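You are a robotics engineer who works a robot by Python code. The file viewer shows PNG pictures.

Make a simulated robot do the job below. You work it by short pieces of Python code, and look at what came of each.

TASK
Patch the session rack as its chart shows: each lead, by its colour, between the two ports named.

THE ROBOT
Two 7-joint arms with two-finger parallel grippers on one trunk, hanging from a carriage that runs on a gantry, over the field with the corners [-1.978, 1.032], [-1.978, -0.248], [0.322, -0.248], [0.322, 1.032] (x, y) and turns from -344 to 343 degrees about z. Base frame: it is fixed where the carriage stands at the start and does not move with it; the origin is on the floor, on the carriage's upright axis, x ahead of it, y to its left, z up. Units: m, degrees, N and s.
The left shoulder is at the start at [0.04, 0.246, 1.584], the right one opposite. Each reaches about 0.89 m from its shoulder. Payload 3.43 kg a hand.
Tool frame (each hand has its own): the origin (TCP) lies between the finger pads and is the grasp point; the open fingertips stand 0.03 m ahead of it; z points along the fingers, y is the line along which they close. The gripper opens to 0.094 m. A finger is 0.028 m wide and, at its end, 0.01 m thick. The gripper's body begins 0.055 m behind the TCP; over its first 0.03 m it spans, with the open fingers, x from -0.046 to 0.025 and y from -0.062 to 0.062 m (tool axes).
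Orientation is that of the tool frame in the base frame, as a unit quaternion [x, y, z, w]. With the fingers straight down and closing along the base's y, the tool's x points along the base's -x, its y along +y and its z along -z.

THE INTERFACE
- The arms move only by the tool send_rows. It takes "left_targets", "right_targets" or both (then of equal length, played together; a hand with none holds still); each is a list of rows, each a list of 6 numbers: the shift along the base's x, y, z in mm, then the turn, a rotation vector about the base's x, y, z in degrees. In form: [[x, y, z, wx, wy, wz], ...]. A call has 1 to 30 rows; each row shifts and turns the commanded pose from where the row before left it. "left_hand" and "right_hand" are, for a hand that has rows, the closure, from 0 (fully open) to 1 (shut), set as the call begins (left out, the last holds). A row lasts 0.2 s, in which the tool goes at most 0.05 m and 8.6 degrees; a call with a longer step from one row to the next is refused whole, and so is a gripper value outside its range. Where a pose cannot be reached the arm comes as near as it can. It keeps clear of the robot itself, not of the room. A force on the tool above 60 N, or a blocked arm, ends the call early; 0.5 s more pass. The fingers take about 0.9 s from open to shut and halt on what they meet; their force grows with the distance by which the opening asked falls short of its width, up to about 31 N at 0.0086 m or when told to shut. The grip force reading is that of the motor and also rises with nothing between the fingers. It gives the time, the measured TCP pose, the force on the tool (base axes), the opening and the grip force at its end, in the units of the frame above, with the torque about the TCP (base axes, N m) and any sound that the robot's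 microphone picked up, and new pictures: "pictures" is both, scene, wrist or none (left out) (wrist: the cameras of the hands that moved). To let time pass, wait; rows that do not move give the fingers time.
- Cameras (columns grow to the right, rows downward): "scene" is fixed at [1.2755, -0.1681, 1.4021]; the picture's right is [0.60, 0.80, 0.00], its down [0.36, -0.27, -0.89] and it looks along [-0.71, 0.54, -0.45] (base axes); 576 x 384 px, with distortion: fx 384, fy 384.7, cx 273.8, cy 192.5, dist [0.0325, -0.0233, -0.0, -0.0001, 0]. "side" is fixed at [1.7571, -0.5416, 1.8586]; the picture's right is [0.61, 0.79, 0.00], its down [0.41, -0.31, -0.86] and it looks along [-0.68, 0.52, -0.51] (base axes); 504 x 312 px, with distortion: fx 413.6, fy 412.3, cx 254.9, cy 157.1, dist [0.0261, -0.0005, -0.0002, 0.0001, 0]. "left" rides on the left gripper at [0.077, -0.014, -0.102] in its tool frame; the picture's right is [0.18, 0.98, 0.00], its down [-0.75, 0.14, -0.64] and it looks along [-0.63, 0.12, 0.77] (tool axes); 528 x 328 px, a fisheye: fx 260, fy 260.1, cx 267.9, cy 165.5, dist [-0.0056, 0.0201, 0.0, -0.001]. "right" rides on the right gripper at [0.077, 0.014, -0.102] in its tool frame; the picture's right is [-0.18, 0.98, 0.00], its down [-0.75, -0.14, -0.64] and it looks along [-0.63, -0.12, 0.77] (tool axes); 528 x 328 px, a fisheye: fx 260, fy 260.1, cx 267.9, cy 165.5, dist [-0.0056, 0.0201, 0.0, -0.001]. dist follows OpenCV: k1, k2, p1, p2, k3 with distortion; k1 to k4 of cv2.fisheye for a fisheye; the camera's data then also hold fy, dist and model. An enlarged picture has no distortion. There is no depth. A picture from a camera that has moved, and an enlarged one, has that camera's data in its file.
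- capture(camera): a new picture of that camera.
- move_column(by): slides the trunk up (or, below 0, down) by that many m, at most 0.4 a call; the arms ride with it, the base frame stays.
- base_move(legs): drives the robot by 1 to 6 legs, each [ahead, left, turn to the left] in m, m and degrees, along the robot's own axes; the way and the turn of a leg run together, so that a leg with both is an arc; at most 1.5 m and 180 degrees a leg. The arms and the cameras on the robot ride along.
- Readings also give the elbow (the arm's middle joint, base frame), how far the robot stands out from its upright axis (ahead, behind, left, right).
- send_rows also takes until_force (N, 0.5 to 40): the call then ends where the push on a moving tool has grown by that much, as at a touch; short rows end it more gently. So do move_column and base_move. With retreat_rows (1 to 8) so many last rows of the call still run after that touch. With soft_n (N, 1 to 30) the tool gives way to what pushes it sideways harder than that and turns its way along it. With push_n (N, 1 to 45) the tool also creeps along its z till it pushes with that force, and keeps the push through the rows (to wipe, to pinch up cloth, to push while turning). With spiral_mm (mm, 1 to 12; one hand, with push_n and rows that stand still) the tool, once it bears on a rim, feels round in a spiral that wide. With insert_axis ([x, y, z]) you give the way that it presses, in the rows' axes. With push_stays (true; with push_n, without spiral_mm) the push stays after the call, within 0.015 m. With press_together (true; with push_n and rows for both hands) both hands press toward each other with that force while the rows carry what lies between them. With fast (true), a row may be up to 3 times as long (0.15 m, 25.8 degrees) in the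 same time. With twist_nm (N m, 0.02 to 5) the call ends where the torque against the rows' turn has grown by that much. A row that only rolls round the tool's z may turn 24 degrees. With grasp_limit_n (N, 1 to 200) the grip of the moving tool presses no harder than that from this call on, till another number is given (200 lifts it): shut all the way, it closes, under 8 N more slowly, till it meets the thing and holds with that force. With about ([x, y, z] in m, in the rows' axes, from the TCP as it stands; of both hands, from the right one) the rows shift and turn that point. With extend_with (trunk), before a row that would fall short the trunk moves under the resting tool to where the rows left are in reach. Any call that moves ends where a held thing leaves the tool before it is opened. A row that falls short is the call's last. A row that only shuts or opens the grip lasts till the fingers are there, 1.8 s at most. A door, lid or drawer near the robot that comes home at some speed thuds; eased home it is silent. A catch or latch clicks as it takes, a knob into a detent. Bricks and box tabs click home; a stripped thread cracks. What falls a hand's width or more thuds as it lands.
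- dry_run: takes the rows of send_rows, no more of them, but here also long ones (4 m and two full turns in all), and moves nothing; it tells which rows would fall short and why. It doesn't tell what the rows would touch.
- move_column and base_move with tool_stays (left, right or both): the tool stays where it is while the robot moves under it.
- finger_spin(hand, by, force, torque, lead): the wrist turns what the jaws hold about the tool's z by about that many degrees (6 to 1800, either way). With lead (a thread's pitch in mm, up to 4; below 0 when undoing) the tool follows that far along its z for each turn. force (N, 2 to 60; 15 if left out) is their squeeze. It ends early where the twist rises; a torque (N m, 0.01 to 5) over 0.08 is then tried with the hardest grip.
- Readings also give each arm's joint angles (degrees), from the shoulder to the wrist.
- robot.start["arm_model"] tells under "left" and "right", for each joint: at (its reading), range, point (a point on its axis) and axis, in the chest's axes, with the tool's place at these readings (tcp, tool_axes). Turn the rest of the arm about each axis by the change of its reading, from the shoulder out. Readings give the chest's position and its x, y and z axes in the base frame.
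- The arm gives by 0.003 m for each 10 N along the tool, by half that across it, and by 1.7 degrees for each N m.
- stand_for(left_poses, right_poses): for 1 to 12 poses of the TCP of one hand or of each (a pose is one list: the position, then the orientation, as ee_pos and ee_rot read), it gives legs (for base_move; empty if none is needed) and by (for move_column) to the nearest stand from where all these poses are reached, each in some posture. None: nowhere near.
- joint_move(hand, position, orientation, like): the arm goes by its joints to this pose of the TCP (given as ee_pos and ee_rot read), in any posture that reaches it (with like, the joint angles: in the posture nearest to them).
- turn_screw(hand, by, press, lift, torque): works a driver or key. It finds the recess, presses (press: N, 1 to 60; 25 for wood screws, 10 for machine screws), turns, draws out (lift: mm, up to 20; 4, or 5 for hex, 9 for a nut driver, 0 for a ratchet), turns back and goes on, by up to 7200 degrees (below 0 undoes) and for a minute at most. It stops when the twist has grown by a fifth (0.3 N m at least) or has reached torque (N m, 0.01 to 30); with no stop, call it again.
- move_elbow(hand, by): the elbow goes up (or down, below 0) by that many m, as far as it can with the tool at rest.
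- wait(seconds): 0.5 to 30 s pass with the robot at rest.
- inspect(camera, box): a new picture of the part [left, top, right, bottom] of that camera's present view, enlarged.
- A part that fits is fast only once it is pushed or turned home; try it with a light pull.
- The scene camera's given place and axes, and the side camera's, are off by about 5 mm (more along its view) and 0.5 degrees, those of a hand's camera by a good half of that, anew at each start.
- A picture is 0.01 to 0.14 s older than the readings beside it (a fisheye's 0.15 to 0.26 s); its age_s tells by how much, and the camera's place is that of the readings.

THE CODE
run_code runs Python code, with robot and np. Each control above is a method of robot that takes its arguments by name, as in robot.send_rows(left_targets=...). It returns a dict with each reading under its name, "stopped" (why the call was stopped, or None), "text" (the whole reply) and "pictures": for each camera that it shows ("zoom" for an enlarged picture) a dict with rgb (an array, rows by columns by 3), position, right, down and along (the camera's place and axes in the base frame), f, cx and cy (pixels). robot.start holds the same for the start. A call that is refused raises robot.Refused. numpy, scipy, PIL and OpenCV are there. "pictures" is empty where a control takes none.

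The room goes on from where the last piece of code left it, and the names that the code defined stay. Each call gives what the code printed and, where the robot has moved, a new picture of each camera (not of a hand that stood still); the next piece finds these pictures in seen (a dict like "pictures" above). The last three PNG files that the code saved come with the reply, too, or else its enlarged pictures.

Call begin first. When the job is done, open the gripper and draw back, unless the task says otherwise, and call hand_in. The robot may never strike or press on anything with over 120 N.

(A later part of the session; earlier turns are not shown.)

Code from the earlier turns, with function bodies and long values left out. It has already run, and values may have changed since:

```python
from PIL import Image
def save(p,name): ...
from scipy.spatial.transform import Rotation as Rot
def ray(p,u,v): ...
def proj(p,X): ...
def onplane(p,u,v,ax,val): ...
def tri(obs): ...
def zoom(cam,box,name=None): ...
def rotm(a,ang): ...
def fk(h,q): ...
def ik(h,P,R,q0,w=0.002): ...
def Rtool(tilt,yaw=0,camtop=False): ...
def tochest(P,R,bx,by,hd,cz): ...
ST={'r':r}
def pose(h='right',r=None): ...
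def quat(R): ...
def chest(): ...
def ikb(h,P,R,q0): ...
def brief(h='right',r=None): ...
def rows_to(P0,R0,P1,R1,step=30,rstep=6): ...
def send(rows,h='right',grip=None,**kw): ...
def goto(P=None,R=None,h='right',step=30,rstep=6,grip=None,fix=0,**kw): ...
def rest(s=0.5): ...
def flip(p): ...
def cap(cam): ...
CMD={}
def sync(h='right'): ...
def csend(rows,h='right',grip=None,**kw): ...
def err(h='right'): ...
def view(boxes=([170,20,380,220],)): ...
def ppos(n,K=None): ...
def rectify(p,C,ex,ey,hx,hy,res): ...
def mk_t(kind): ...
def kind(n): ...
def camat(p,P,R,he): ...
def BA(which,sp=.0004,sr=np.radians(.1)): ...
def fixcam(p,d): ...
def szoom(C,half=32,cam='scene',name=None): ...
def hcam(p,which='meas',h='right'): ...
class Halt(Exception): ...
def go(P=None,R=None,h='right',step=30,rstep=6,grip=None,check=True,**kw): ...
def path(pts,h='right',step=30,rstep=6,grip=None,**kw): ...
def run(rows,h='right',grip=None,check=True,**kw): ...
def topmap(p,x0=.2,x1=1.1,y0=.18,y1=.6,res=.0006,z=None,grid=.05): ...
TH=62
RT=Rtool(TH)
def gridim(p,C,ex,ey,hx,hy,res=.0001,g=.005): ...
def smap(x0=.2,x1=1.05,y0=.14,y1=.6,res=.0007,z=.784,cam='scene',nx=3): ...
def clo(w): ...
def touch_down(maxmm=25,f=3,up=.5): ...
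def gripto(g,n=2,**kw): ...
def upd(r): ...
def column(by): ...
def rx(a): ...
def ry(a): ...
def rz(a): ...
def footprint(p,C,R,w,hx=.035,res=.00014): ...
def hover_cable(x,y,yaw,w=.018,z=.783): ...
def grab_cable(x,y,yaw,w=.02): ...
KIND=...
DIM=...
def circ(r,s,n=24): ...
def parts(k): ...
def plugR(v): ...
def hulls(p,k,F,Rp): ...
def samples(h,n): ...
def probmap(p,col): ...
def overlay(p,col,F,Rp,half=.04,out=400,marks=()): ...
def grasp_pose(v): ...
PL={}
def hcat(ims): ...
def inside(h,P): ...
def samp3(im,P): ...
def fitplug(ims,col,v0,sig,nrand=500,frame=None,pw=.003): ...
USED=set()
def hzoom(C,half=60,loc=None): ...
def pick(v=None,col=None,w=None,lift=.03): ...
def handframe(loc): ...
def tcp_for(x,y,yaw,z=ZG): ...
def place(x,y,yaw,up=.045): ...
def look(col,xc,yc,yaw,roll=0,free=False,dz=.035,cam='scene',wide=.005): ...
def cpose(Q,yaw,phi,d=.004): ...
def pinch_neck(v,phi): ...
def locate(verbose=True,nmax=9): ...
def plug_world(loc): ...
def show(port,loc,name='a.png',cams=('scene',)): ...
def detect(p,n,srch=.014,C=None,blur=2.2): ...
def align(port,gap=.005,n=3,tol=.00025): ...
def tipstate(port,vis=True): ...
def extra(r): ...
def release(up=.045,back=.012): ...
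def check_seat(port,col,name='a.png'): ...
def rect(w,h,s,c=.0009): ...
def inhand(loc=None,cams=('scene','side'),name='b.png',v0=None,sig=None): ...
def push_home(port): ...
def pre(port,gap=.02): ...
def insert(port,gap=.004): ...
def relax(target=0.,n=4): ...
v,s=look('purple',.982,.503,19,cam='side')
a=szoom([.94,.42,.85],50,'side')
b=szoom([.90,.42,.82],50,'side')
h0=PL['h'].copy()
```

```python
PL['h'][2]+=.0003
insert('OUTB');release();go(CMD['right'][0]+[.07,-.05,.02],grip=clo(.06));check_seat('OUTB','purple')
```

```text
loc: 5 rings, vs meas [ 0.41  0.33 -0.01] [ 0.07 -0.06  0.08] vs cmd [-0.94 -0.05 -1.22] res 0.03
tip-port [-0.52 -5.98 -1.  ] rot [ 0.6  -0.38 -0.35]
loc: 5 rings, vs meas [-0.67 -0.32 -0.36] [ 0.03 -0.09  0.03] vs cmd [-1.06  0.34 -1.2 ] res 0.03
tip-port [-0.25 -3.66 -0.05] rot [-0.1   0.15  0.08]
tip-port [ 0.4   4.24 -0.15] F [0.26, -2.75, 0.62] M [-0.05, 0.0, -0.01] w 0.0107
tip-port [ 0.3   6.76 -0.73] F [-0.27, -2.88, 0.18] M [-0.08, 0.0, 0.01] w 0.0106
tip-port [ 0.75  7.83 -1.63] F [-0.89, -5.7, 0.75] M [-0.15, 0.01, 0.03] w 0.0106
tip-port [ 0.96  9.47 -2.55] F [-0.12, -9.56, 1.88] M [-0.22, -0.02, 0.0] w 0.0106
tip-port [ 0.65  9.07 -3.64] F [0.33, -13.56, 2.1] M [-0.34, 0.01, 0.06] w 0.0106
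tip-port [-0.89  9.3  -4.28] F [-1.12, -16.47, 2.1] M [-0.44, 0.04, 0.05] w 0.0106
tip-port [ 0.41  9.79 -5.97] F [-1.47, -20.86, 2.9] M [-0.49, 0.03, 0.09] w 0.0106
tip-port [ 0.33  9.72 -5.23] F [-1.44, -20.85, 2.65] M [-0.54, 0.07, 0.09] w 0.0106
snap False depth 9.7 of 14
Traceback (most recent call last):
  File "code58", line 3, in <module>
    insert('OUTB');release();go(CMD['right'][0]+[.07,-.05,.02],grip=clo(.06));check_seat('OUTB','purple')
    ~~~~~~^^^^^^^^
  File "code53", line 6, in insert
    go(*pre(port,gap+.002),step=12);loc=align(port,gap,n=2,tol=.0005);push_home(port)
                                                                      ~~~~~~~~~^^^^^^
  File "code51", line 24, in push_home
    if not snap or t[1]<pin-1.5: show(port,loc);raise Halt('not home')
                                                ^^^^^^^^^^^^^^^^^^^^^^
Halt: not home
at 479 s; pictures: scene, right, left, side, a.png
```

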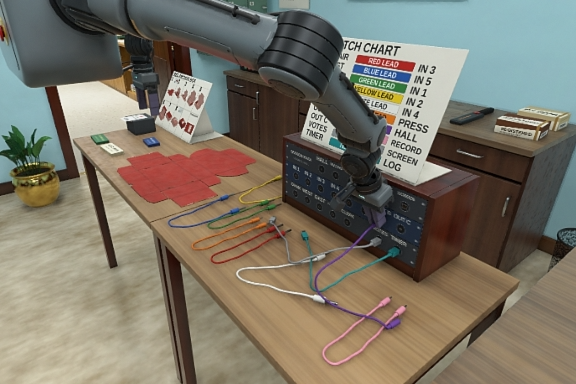

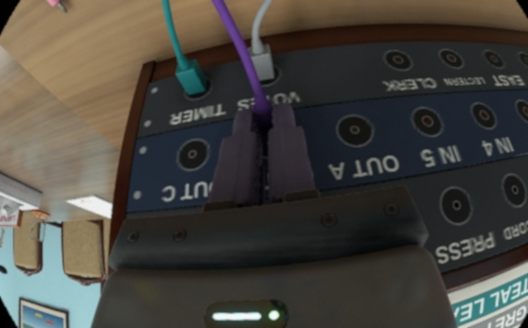

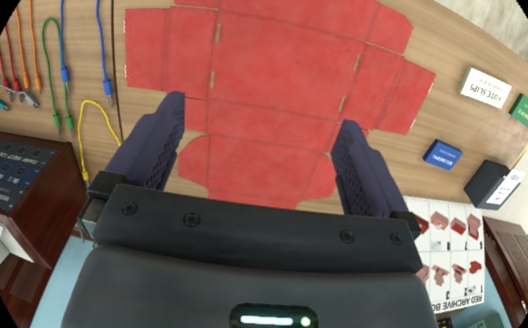

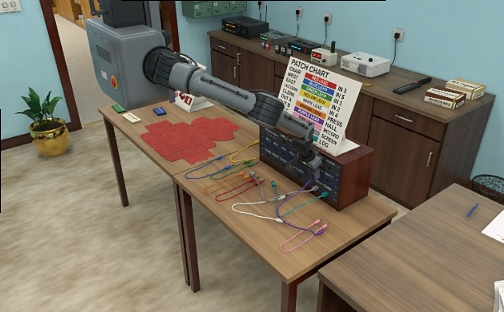

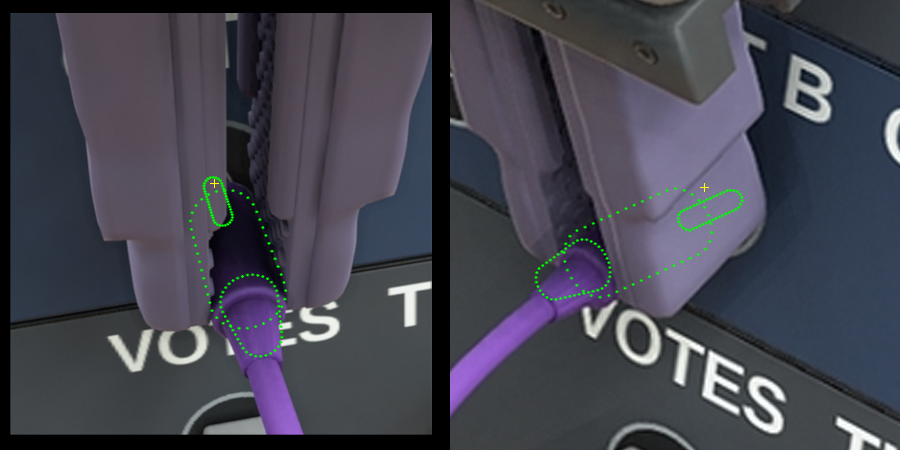

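```python
for i in range(3):
    csend([[0,-2.,0,0,0,0]]*2);loc,t=tipstate('OUTB')
h0=PL['h'].copy();inhand(loc,v0=h0,sig=[.0002,.001,.001,.2,5,0]);print(PL['gw'],ST['r']['right_gripper_width'])
F,Rp=plug_world(loc);print((F+Rp[:,1]*.014-ppos('OUTB'))*1000,np.degrees(Rot.from_matrix(Rp).as_rotvec()))
```

```text
tip-port [ 0.36  9.79 -4.66] F [-1.02, -13.75, -0.41] M [-0.39, 0.01, 0.05] w 0.0106
tip-port [ 0.32  9.82 -3.64] F [0.37, -8.74, -1.04] M [-0.3, 0.0, 0.0] w 0.0106
tip-port [ 0.32  9.78 -2.04] F [0.96, -3.64, -1.64] M [-0.17, 0.0, -0.02] w 0.0106
in hand [  0.24  26.46 -27.37] [-0.   2.7  0. ] score 1.09
0.0107 0.0106
[ 0.3433  9.0712 -1.412 ] [1.5727 0.0728 0.0439]
at 483 s; pictures: scene, side, b.png
```

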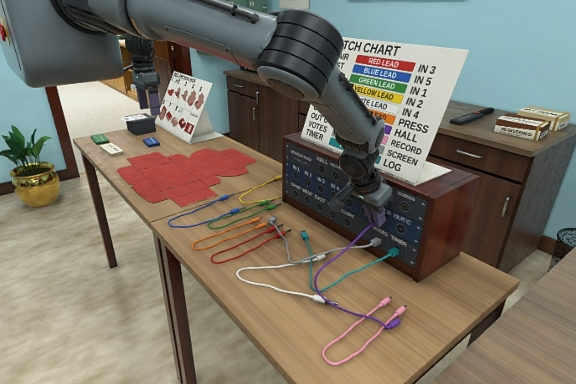

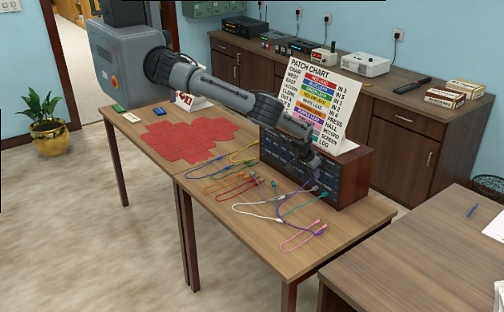

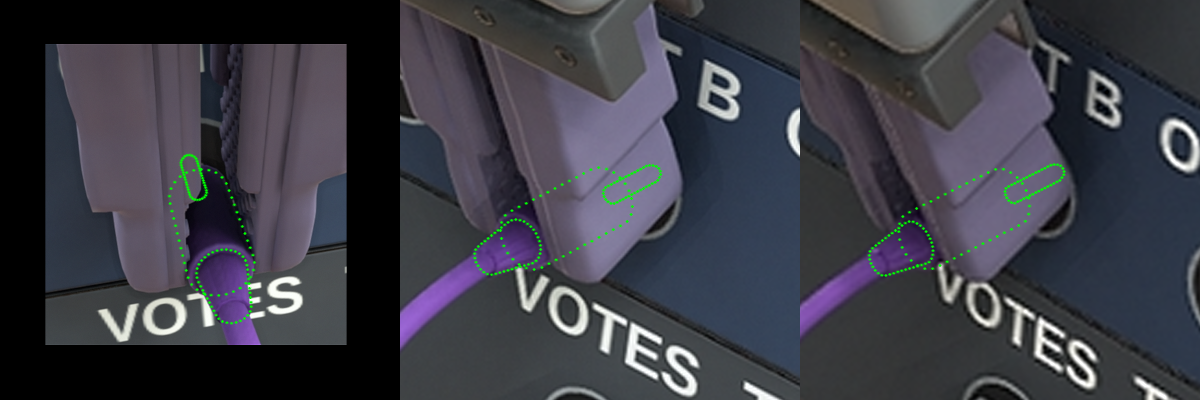

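```python
PL['h']=h0
def drive(port,fmax=24,nmax=12,dy=2.5):
    snap=False;loc,t=tipstate(port)
    for i in range(nmax):
        dz=np.clip(-t[2]*.9,-2,2.2)+.36*dy*(ST['r']['right_mean force'][1]<-3);dx=np.clip(-(t[0]-.2)*.6,-1,1)
        r=csend([[float(dx/2),dy/2,float(dz/2),0,0,0]]*2,until_force=10);snap|='heard' in r;loc,t=tipstate(port);Fy=ST['r']['right_mean force'][1]
        if (snap and Fy<-7) or Fy<-fmax:break
    return snap,loc,t
csend([[0,0,1.5,0,0,0]]);snap,loc,t=drive('OUTB');print(snap);show('OUTB',loc)
```

```text
tip-port [ 0.33  9.8  -0.11] F [0.83, -2.01, -2.59] M [-0.14, -0.01, -0.01] w 0.0106
tip-port [ 0.34  9.86 -0.1 ] F [-0.27, -6.4, -0.53] M [-0.22, -0.03, 0.06] w 0.0106
tip-port [ 0.35 10.75 -0.12] F [0.12, -9.06, -0.67] M [-0.29, 0.01, -0.02] w 0.0106
tip-port [ 0.33 11.19 -0.11] F [0.16, -10.97, -1.53] M [-0.31, 0.0, 0.0] w 0.0106
tip-port [ 0.42 12.8   0.11] F [-0.84, -12.28, -2.6] M [-0.38, 0.03, -0.01] w 0.0106
tip-port [ 0.49 12.79 -0.04] F [0.01, -15.09, -3.29] M [-0.35, 0.07, 0.02] w 0.0106
tip-port [ 0.53 12.77 -0.22] F [-0.59, -17.53, -3.67] M [-0.37, 0.03, -0.01] w 0.0106
tip-port [ 0.5  12.64 -0.07] F [0.09, -21.12, -3.63] M [-0.41, 0.07, -0.05] w 0.0106
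tip-port [ 1.04 11.91  0.36] F [-0.46, -24.47, -3.03] M [-0.51, 0.03, -0.04] w 0.0106
False
at 494 s; pictures: scene, right, left, side, a.png
```

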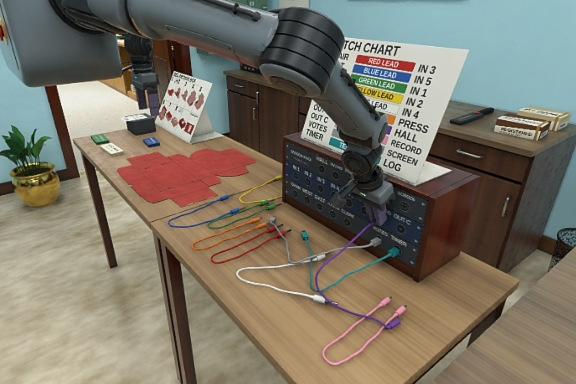

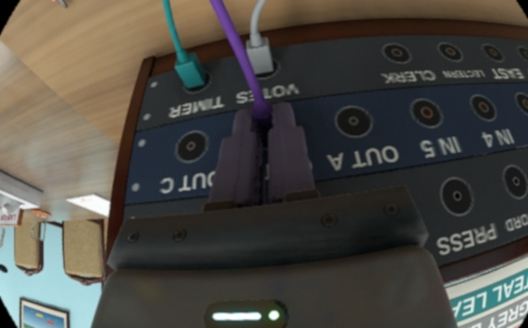

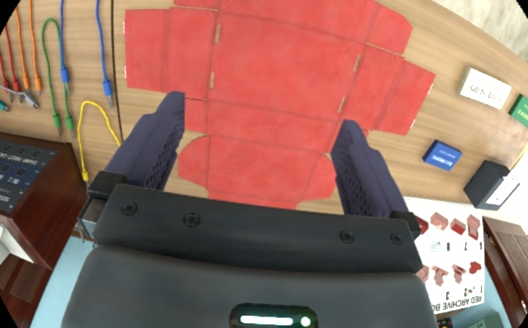

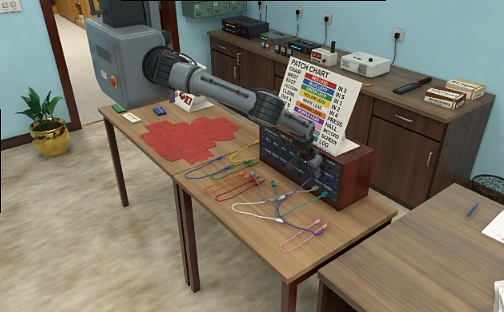

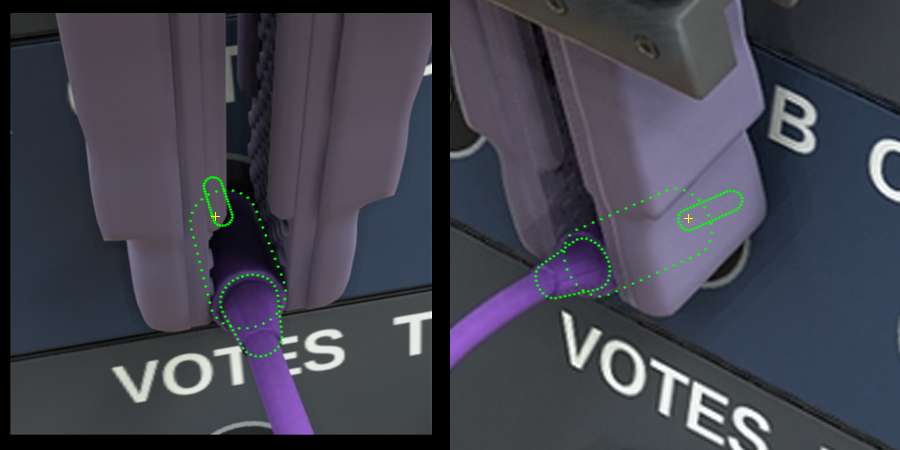

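```python
def unload(port,target=0.):
    rest()
    for i in range(6):
        F=np.array(ST['r']['right_mean force'])
        if abs(F[1]-target)<1.2 and abs(F[0])<2 and abs(F[2])<2:break
        dF=F[1]-target;dy=np.clip(dF*.65-F[2]*.25,-7,3);dz=np.clip(dy*.40+F[2]*.35,-4,3)
        csend([[float(F[0]*.12),float(dy/2),float(dz/2),0,0,0]]*2);rest()
    print('unloaded',ST['r']['right_mean force'])
def regrip(port,fwd=.031,down=.004):
    unload(port);gripto(clo(PL['gw']+.008),4);h=PL['h'].copy();d=np.array([0,h[1]-fwd,-down])
    go(CMD['right'][0]+d,step=5,check=False);h[:3]-=d;h[3:]=0;PL['h']=h
    loc,t=tipstate(port)
    if abs(t[0]-.2)>.6: csend([[float(-(t[0]-.2)),0,0,0,0,0]])
    gripto(1,5);rest();loc=locate(False,5);h0=PL['h'].copy();inhand(loc,v0=h0,sig=[.0002,.0015,.001,.2,2,0])
    F,Rp=plug_world(loc);print('front-port',((F-ppos(port))*1000).round(2),np.degrees(Rot.from_matrix(Rp).as_rotvec()).round(1),ST['r']['right_mean force'],ST['r']['right_gripper_width'])
regrip('OUTB',.0307,.004)
```

```text
unloaded [1.5, 0.01, 0.47]
tip-port [-0.96 12.02 -0.38] F [0.15, -0.1, 0.01] M [0.0, 0.0, -0.04] w 0.0185
in hand [  0.14  30.88 -23.04] [-0.1 -0.5  0. ] score 0.88
front-port [ 0.31 -2.06 -0.6 ] [-0.9  0.1 -0.1] [-0.69, -0.96, -0.02] 0.0102
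at 503 s; pictures: scene, right, left, side, b.png
```

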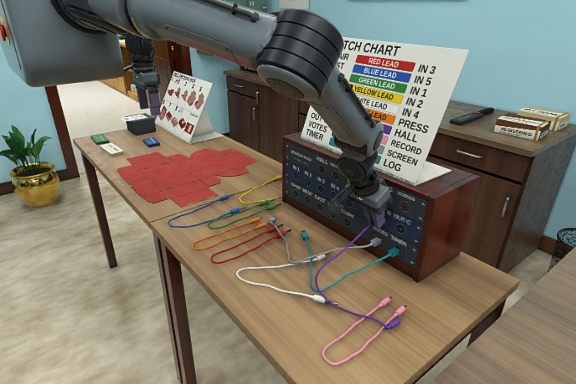

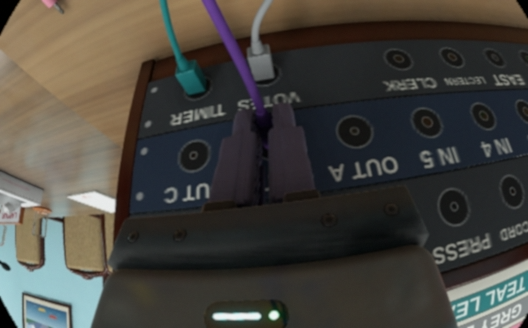

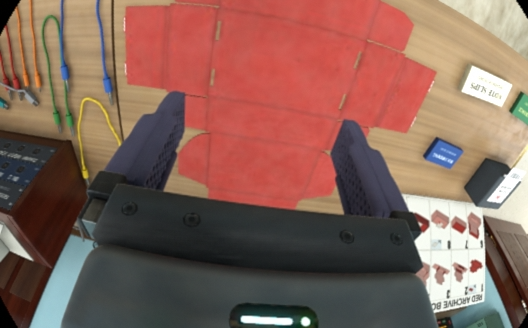

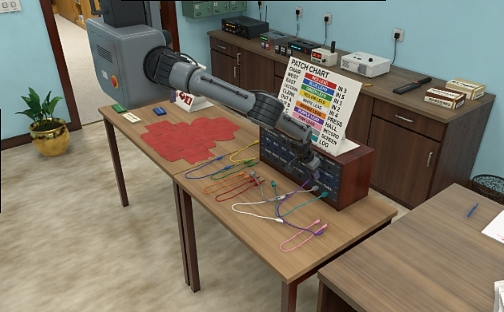

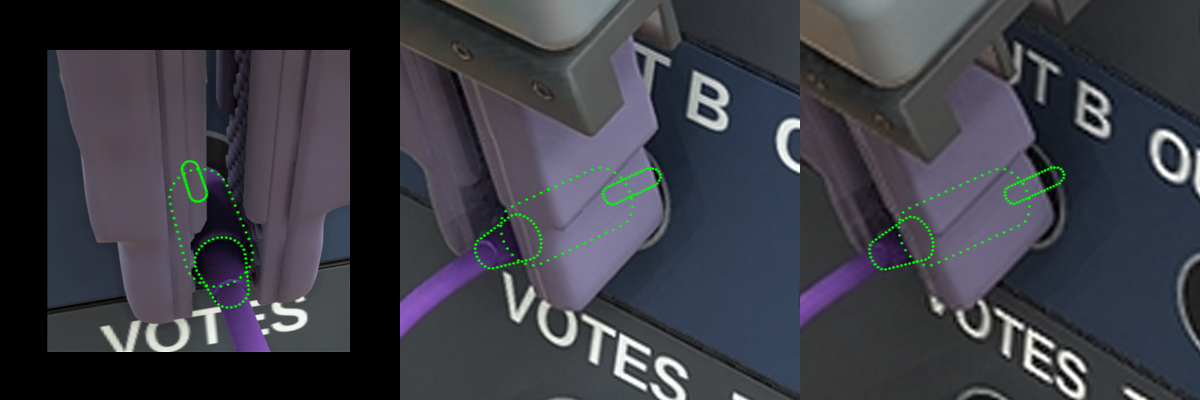

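```python
PL['h'][2]+=.0005;PL['h'][3:]=0
snap,loc,t=drive('OUTB');print(snap)
if snap:
    unload('OUTB',3.);loc,t2=tipstate('OUTB');unload('OUTB');USED.add('OUTB')
    release();go(CMD['right'][0]+[.07,-.05,.02],grip=clo(.06));check_seat('OUTB','purple')
else: show('OUTB',loc)
```

```text
tip-port [ 0.31 11.95 -0.18] F [-0.64, -0.63, 0.32] M [-0.05, -0.03, 0.04] w 0.0102
tip-port [ 0.31 11.96 -0.27] F [-1.08, -4.08, 2.06] M [-0.01, 0.01, 0.02] w 0.0102
tip-port [ 0.3  11.96 -0.34] F [-0.66, -7.63, -0.25] M [-0.12, 0.01, 0.01] w 0.0102
tip-port [ 0.29 12.59 -0.37] F [-1.57, -8.9, -0.43] M [-0.22, 0.01, 0.03] w 0.0102
SOUND heard snap
tip-port [ 0.29 14.2  -0.4 ] F [-1.98, -8.88, -2.64] M [-0.26, 0.04, 0.08] w 0.0102
True
unloaded [1.22, 2.19, 0.12]
tip-port [ 0.25 14.37 -0.01] F [0.74, 2.34, 0.23] M [-0.01, 0.0, 0.0] w 0.0102
unloaded [0.65, 0.98, -0.21]
OUTB purple front face - port [0.24 0.94 0.2 ] [-0.1  0.1  0. ] score 2.63
at 518 s; pictures: scene, right, side, a.png
```

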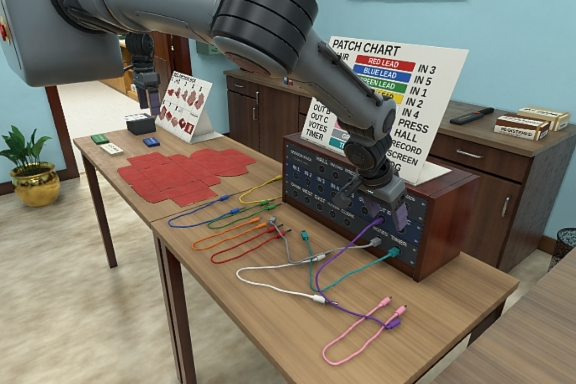

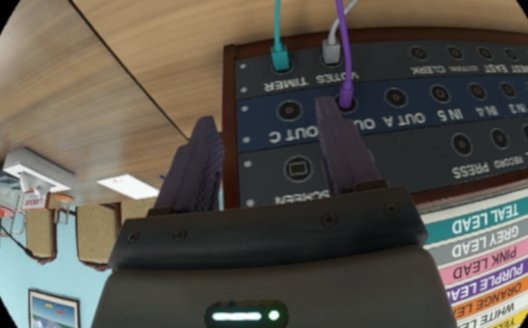

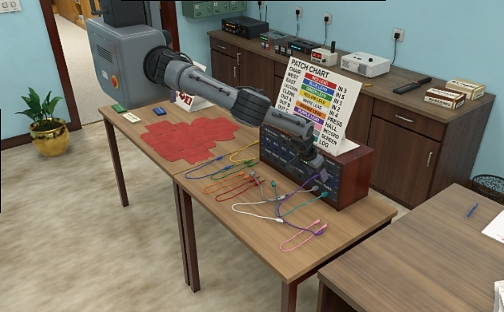

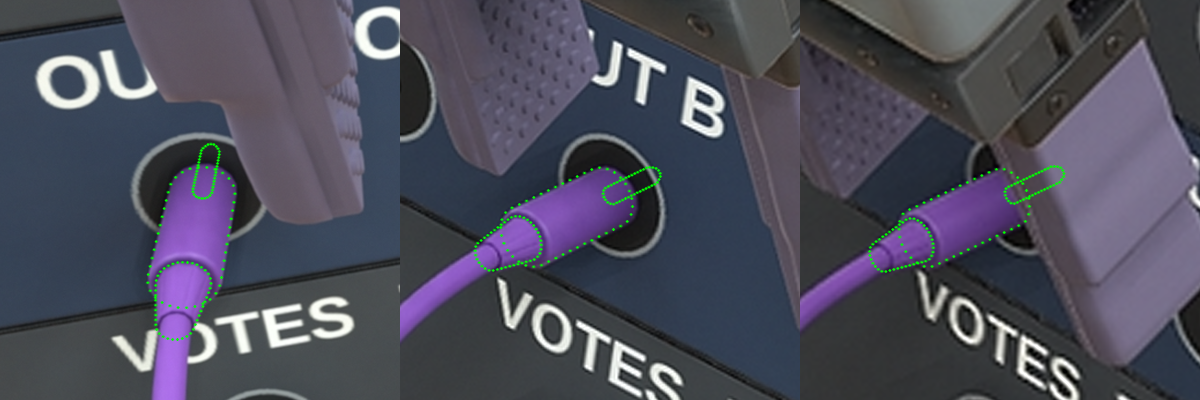

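```python
FWD=.0285
def push_home(port):
    k=KIND[PL['col']];pin=DIM[k]['pin']*1000
    r=csend([[0,1,.05,0,0,0]]*9,until_force=4);loc,t=tipstate(port)
    if t[1]<2.5:
        r=csend([[0,1,.3,0,0,0]]*3,until_force=3);loc,t=tipstate(port)
        if t[1]<2.8: show(port,loc);raise Halt('on the rim')
    for i in range(8):
        if t[1]>pin-(5.5 if k!='usb' else 6) or ST['r']['right_mean force'][1]<-6.5:break
        d=min(pin-4.5-t[1],7);dz=np.clip(-t[2]*.9,-2,2);dx=np.clip(-(t[0]-.2)*.6,-1,1);n=int(np.ceil(d/1.5))
        csend([[float(dx/n),float(d/n),float(dz/n),0,0,0]]*n,until_force=5);loc,t=tipstate(port)
    if k!='usb':
        regrip(port,.0305,.004);PL['h'][2]+=.0003;PL['h'][3:]=0
    finish(port)
def finish(port):
    pin=DIM[KIND[PL['col']]]['pin']*1000
    snap,loc,t=drive(port);print('snap',snap,'depth %.1f of %.0f'%(t[1],pin))
    if not snap or t[1]<pin-1.5: show(port,loc);raise Halt('not home')
    unload(port,3.2);loc,t2=tipstate(port)
    if t[1]-t2[1]>.7: raise Halt('came out on pull')
    unload(port);USED.add(port)
def done(port,off=(-.06,-.05,.025)):
    release();go(CMD['right'][0]+np.array(off),grip=clo(.06));check_seat(port,PL['col'])
go(*tcp_for(.89,.46,0,.94));v,s=look('pink',.885,.446,0,cam='side')
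Image.fromarray(smap(.7,1.05,.15,.58,nx=1,cam='side')).save('c.png')
```

```text
pink front [ 0.8838  0.4568  0.7863  2.0294 -0.3166  0.    ] score 2.15 err [ 0.9 -1.4 -0.6] q [53.4, 72.5, -110.7, 76.1, -5.8, -2.4, 96.7]
at 522 s; pictures: scene, right, side, a.png, c.png
```

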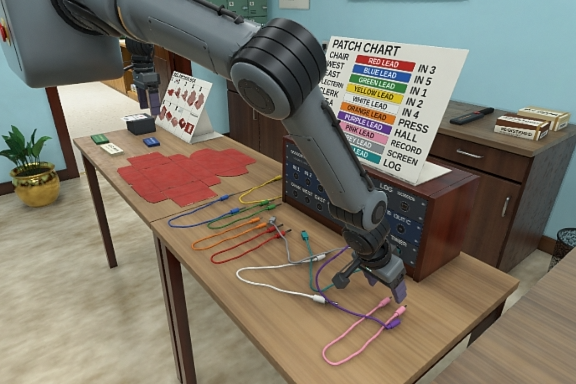

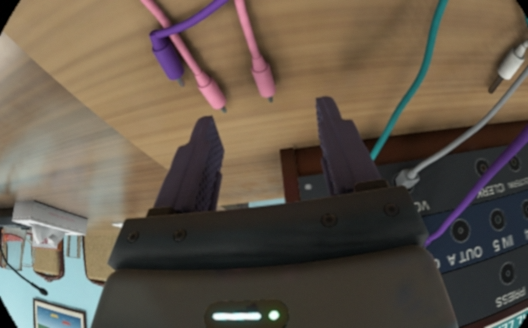

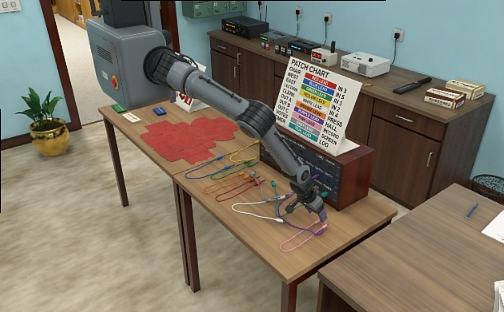

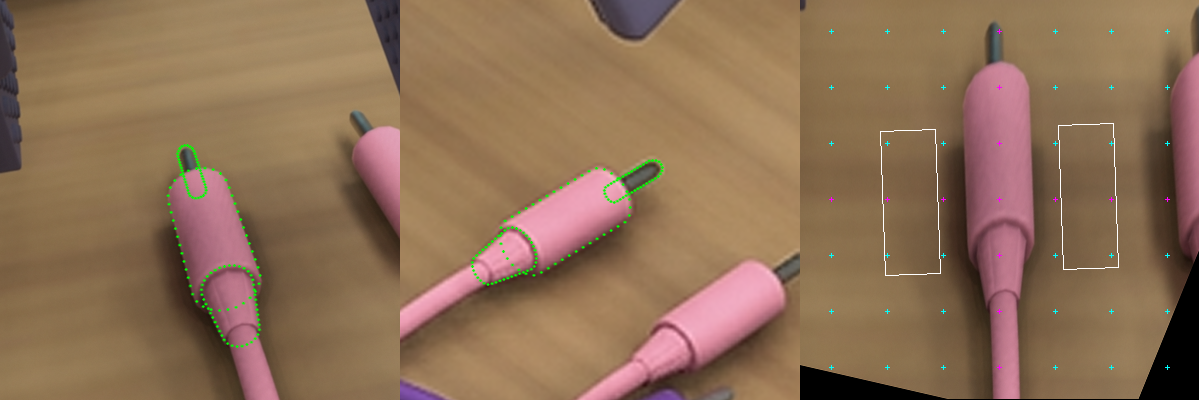

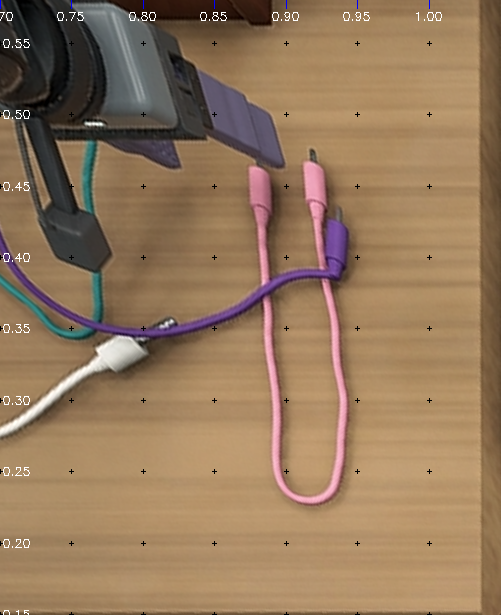

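```python
pick();go(*tcp_for(.865,.49,-18,.90),step=12);rest();inhand()
go(*pre('OUTC',.025),step=12);PL['h'][2]+=.0003;PL['h'][0]=.0001;PL['h'][3]=0
import shutil;shutil.copy('b.png','c.png')
insert('OUTC');done('OUTC',(.06,-.05,.025))
```

```text
STOPPED: stopped in row 6 (right hand): the force on the tool changed by as much as was asked; the 
touch 0.8133
t 527.4 pos [0.8845, 0.4267, 0.8145] F [0.4, -1.0, 1.4] M [0.0, 0.0, 0.01] w 0.0103 gf 31.4 q [48.5, 67.5, -110.6, 69.0, -1.1, 0.2, 96.3] elb [0.8597, 0.1586, 1.2952]
loc: 2 rings, vs meas [-1.17  0.17 -0.19] [ 0.03  0.02 -0.  ] vs cmd [ 0.73 -0.13 -0.69] res 0.02
in hand [  0.25  28.68 -27.38] [-0.2  0.6  0. ] score 1.16
loc: 5 rings, vs meas [ 0.72  0.65 -0.65] [-0.01 -0.03  0.1 ] vs cmd [ 0.15  0.39 -0.1 ] res 0.03
tip-port [ 0.18 -5.66 -0.03] rot [ 0.53  0.11 -0.11]
loc: 5 rings, vs meas [-0.99  0.08  0.98] [0.03 0.05 0.13] vs cmd [ 0.22  0.16 -0.51] res 0.02
tip-port [ 0.01 -4.21 -0.38] rot [ 0.57  0.19 -0.09]
tip-port [0.19 3.65 0.42] F [-0.56, -2.47, 0.21] M [-0.03, 0.02, 0.02] w 0.0103
tip-port [ 0.03  8.15 -0.68] F [-0.75, -3.88, -0.56] M [-0.11, 0.03, 0.01] w 0.0103
tip-port [ 0.07  8.16 -0.54] F [-1.25, -4.98, -1.19] M [-0.18, 0.04, 0.04] w 0.0103
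tip-port [ 0.16  8.52 -0.58] F [-1.05, -6.09, -0.94] M [-0.21, 0.06, 0.03] w 0.0103
unloaded [0.83, 0.49, 0.0]
tip-port [ 0.12  8.69 -1.32] F [-0.06, -0.17, 0.47] M [0.01, -0.03, 0.05] w 0.0183
in hand [ -0.05  29.51 -23.86] [-0.   0.9  0. ] score 0.79
front-port [ 0.08 -6.33 -2.14] [0.9 0.2 0.2] [0.21, -0.12, -0.07] 0.0102
tip-port [ 0.01  7.66 -1.84] F [0.36, -0.15, 0.08] M [0.01, 0.0, -0.03] w 0.0102
tip-port [ 0.08  7.44 -1.74] F [-0.74, -2.72, -2.04] M [-0.18, 0.02, 0.0] w 0.0102
tip-port [-0.01  7.56 -1.61] F [-0.95, -6.25, -2.31] M [-0.25, 0.0, 0.0] w 0.0102
tip-port [-0.02  8.04 -0.36] F [-0.81, -8.92, -3.83] M [-0.27, 0.0, 0.03] w 0.0102
tip-port [ 0.    8.5  -0.44] F [-1.61, -11.96, -3.47] M [-0.33, 0.04, 0.04] w 0.0102
tip-port [-0.06  8.7  -0.27] F [-1.53, -13.35, -4.13] M [-0.42, 0.04, 0.07] w 0.0102
tip-port [ 0.01  8.96 -0.27] F [-2.44, -16.49, -4.95] M [-0.43, 0.05, 0.11] w 0.0102
tip-port [ 0.04  9.39 -0.33] F [-2.7, -19.11, -5.13] M [-0.52, 0.05, 0.1] w 0.0102
SOUND heard snap
tip-port [ 0.28 11.28 -0.25] F [-2.36, -16.96, -8.87] M [-0.63, 0.07, 0.09] w 0.0102
tip-port [-0.03 12.48 -0.54] F [-2.27, -18.46, -10.72] M [-0.68, 0.05, 0.07] w 0.0102
tip-port [ 0.13 12.79 -0.36] F [-3.34, -21.05, -10.87] M [-0.73, 0.08, 0.09] w 0.0102
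tip-port [ 0.03 14.55  0.34] F [-2.91, -21.89, -11.55] M [-0.75, 0.08, 0.07] w 0.0103
tip-port [ 0.09 15.59  0.73] F [-2.6, -24.67, -10.35] M [-0.72, 0.08, -0.02] w 0.0104
snap False depth 15.6 of 14
Traceback (most recent call last):
  File "code64", line 5, in <module>
    insert('OUTC');done('OUTC',(.06,-.05,.025))
    ~~~~~~^^^^^^^^
  File "code53", line 6, in insert
    go(*pre(port,gap+.002),step=12);loc=align(port,gap,n=2,tol=.0005);push_home(port)
                                                                      ~~~~~~~~~^^^^^^
  File "code63", line 15, in push_home
    finish(port)
    ~~~~~~^^^^^^
  File "code63", line 19, in finish
    if not snap or t[1]<pin-1.5: show(port,loc);raise Halt('not home')
                                                ^^^^^^^^^^^^^^^^^^^^^^
Halt: not home
at 567 s; pictures: scene, right, left, side, c.png, b.png, a.png
```

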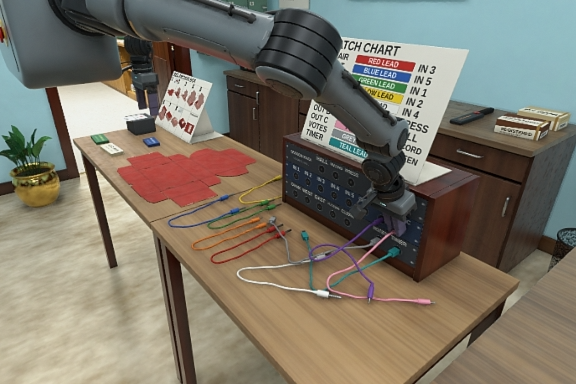

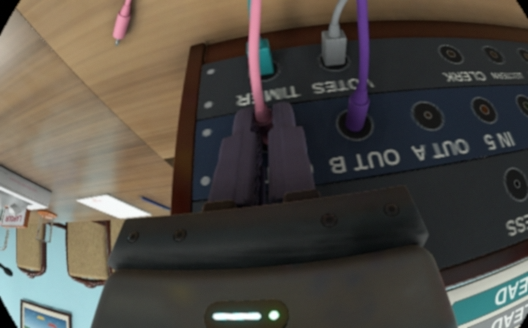

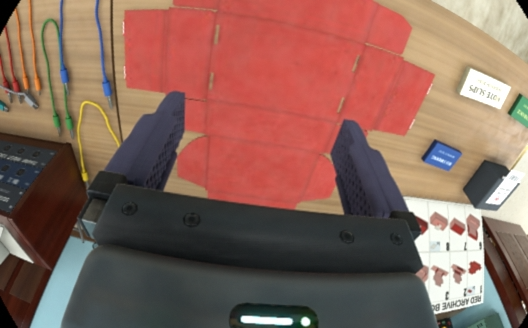

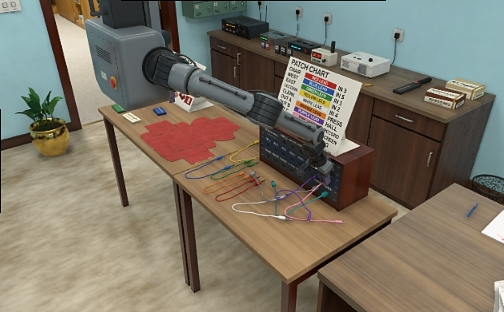

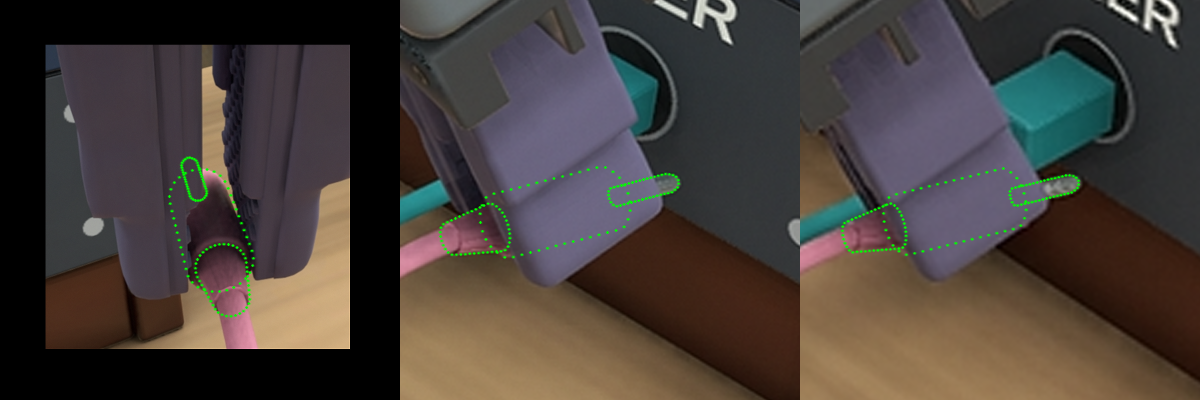

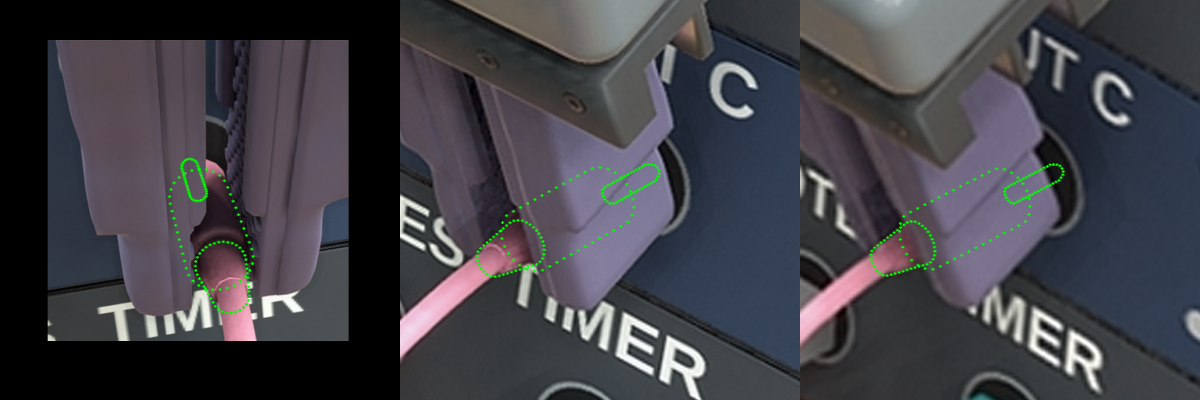

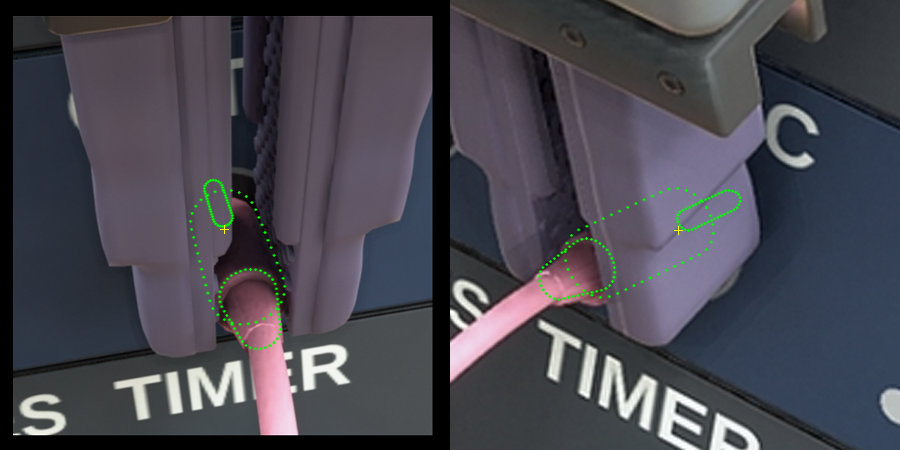

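```python
HEARD=[]
def upd(r):
    ST['r']=r
    if r.get('stopped'): print('STOPPED:',r['stopped'][:60])
    if 'heard' in r: print('HEARD',r['heard']);HEARD.append((r['clock'],r['heard']))
    return r
unload('OUTC');tipstate('OUTC');unload('OUTC',3.2);tipstate('OUTC');unload('OUTC');USED.add('OUTC');done('OUTC',(.10,-.05,.025))
Image.fromarray(smap(.35,1.05,.15,.58,nx=2,cam='side')).save('c.png')
```

```text
unloaded [1.56, 1.11, -1.32]
tip-port [ 0.31 15.25  1.34] F [1.63, 1.6, -1.2] M [0.03, -0.01, -0.01] w 0.0105
unloaded [1.2, 2.11, -1.11]
tip-port [ 0.3  15.25  1.34] F [1.15, 2.7, -1.21] M [0.07, 0.0, -0.06] w 0.0105
unloaded [-0.52, -1.01, -1.84]
OUTC pink front face - port [ 0.33  0.68 -0.12] [-1.1  1.9  0. ] score 3.41
at 580 s; pictures: scene, right, left, side, a.png, c.png
```

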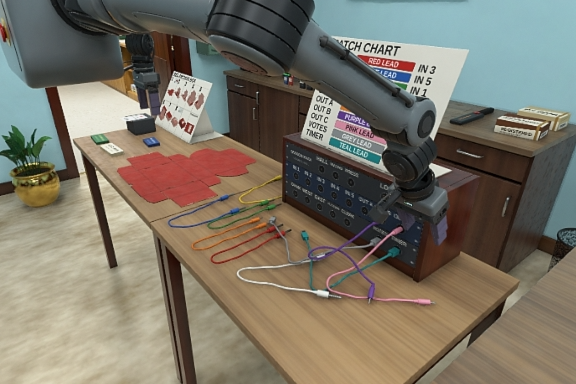

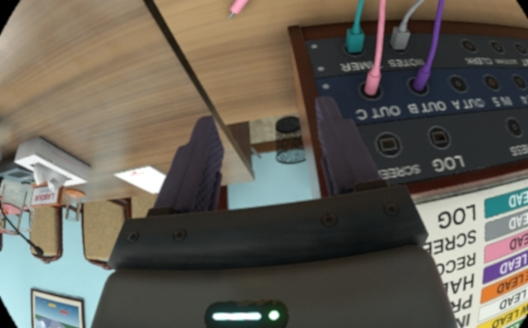

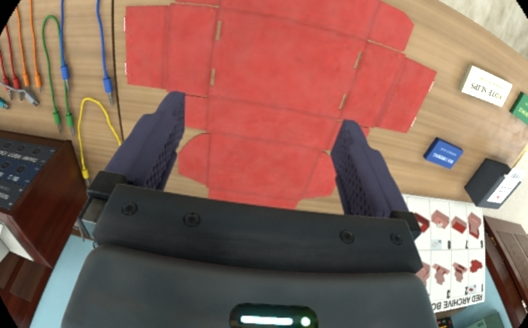

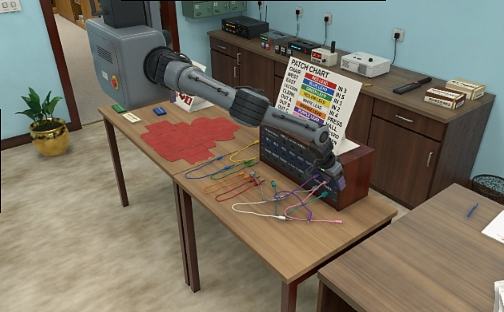

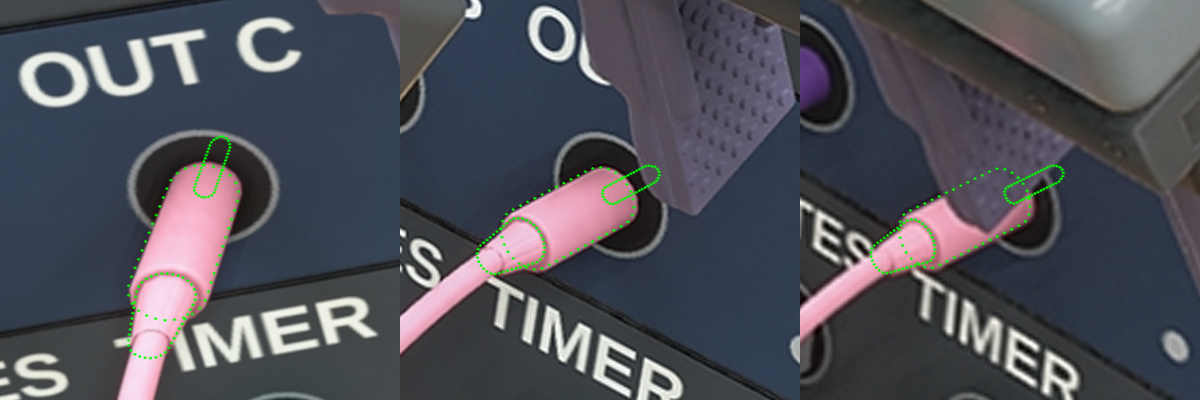

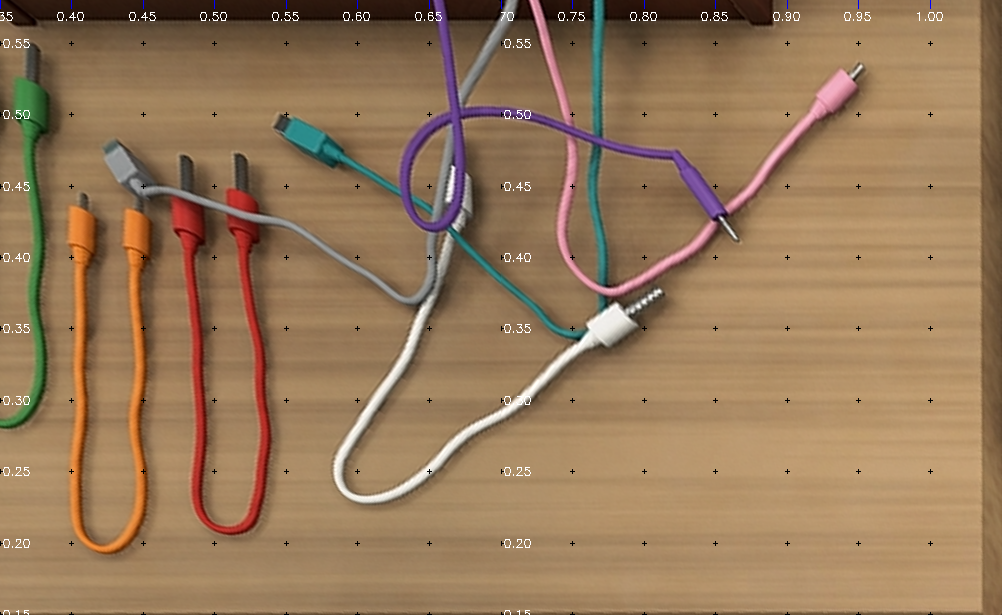

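```python
go([.93,.42,.98],RT);go([.90,.33,.97],Rtool(70,15));rest()
a=szoom([.78,.43,.83],55);b=szoom([.78,.43,.83],36,'side');c=hcam(zoom('right',[200,0,480,200]));Image.fromarray(hcat([a['rgb'],b['rgb'],flip(c)['rgb']])).save('a.png');TA=(a,b,flip(c))
```

```text
at 583 s; pictures: scene, right, side, a.png
```

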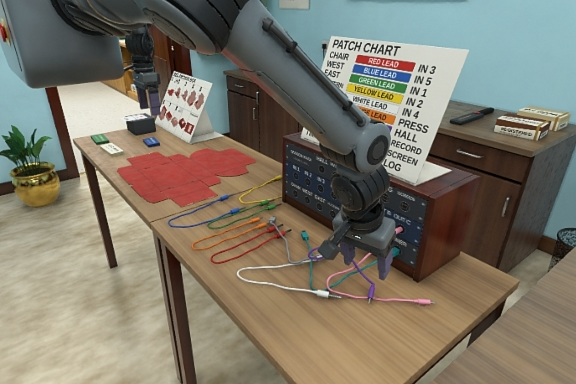

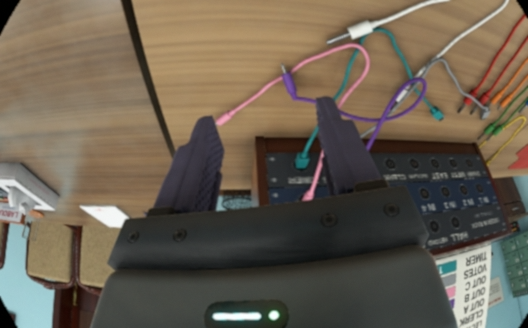

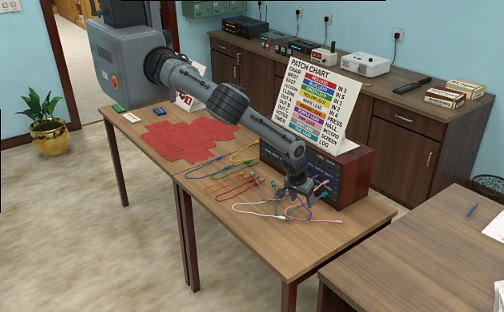

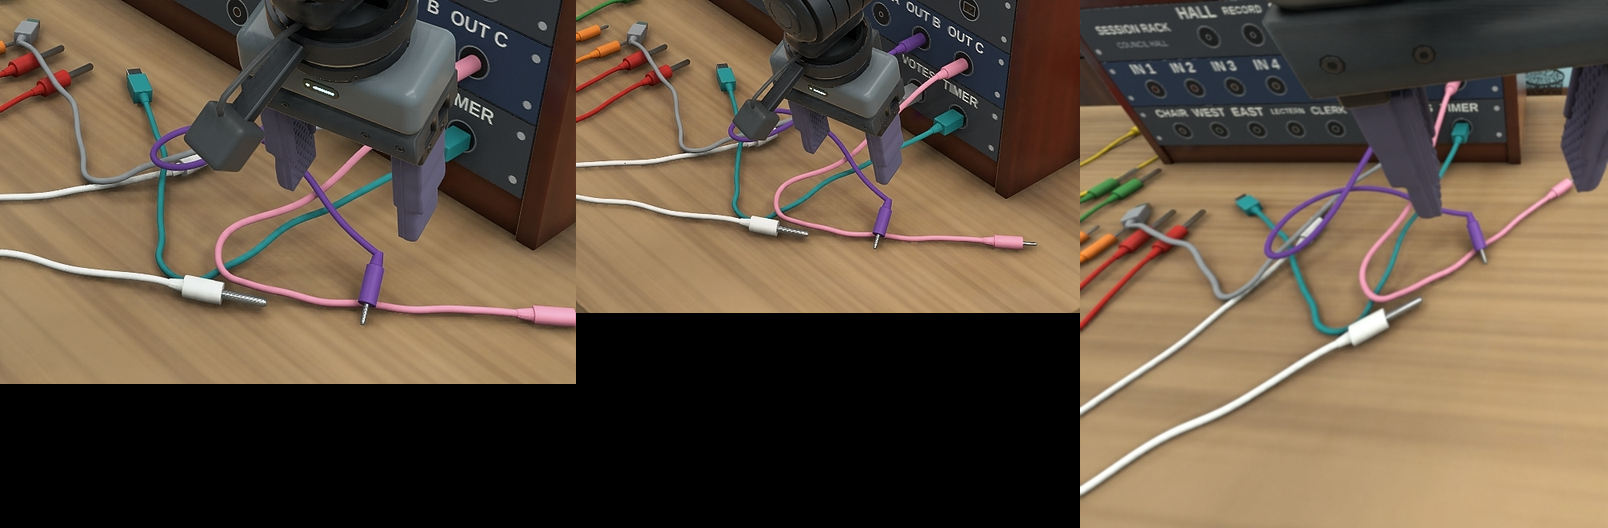

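```python
a,b,c=TA
tip,e=tri([(a,364,323),(b,300,247),(c,406,262)]);print(tip,e)
kn,e=tri([(a,380,255),(b,314,202),(c,391,214)]);print(kn,e,np.linalg.norm(kn-tip))
def epi(p,uv,q,poly):
    poly=np.array(poly,float);best=None
    for i in range(len(poly)-1):
        for t in np.linspace(0,1,30):
            X,e=tri([(p,*uv),(q,*(poly[i]*(1-t)+poly[i+1]*t))])
            if best is None or e[0]<best[1]:best=(X,e[0])
    return best
pc=[(391,214),(362,207),(330,194),(290,188),(255,189),(220,200),(195,222),(186,245),(198,257),(220,245),(250,212),(275,175),(292,148)]
for uv in((360,242),(340,222),(310,185)):print(epi(a,uv,c,pc[:5]))
print(epi(a,(153,152),c,pc[4:10]))
```

```text
[0.8645 0.4144 0.7823] [0.13, 0.86, 0.81]
[0.8476 0.4465 0.8099] [0.93, 0.63, 0.51] 0.04553829799321893
(array([0.8604, 0.4042, 0.8519]), 0.32)
(array([0.8555, 0.3879, 0.8722]), 0.02)
(array([0.827 , 0.3911, 0.8816]), 0.05)
(array([0.6924, 0.3825, 0.8332]), 0.04)
at 583 s; pictures: none, as the robot has not moved
```

```python
d=(tip-kn)/np.linalg.norm(tip-kn);yw=np.degrees(np.arctan2(-d[0],d[1]));pt=np.degrees(np.arcsin(d[2]));v0=np.r_[tip-d*.013,yw,pt,0];print(v0)
sp=szoom(v0[:3],26,'side');s2=szoom(v0[:3],32)
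Rg=Rtool(75,yw+180);cen=v0[:3]-d*.013
go(cen-Rg[:,2]*.085,Rg,grip=clo(.05),step=15);rest();hp=hzoom(cen,45)
v,s=fitplug([hp,sp,s2],'purple',v0,[.002,.002,.002,6,6,0],600);print(v,s);brief()
Image.fromarray(hcat([overlay(p,'purple',v[:3],plugR(v)) for p in(hp,sp,s2)])).save('a.png')
```

```text
[   0.8597    0.4236    0.7902 -152.3041  -37.2406    0.    ]
[   0.8552    0.4265    0.7859 -150.317   -26.1012    0.    ] 2.2658451688823944
t 585.7 pos [0.8654, 0.4114, 0.881] F [1.1, -0.4, 0.3] M [0.03, -0.02, 0.01] w 0.0504 gf 0.0 q [61.9, 74.5, -107.9, 78.1, -30.3, 7.0, 69.2] elb [0.8731, 0.149, 1.3397]
at 586 s; pictures: scene, right, side, a.png
```

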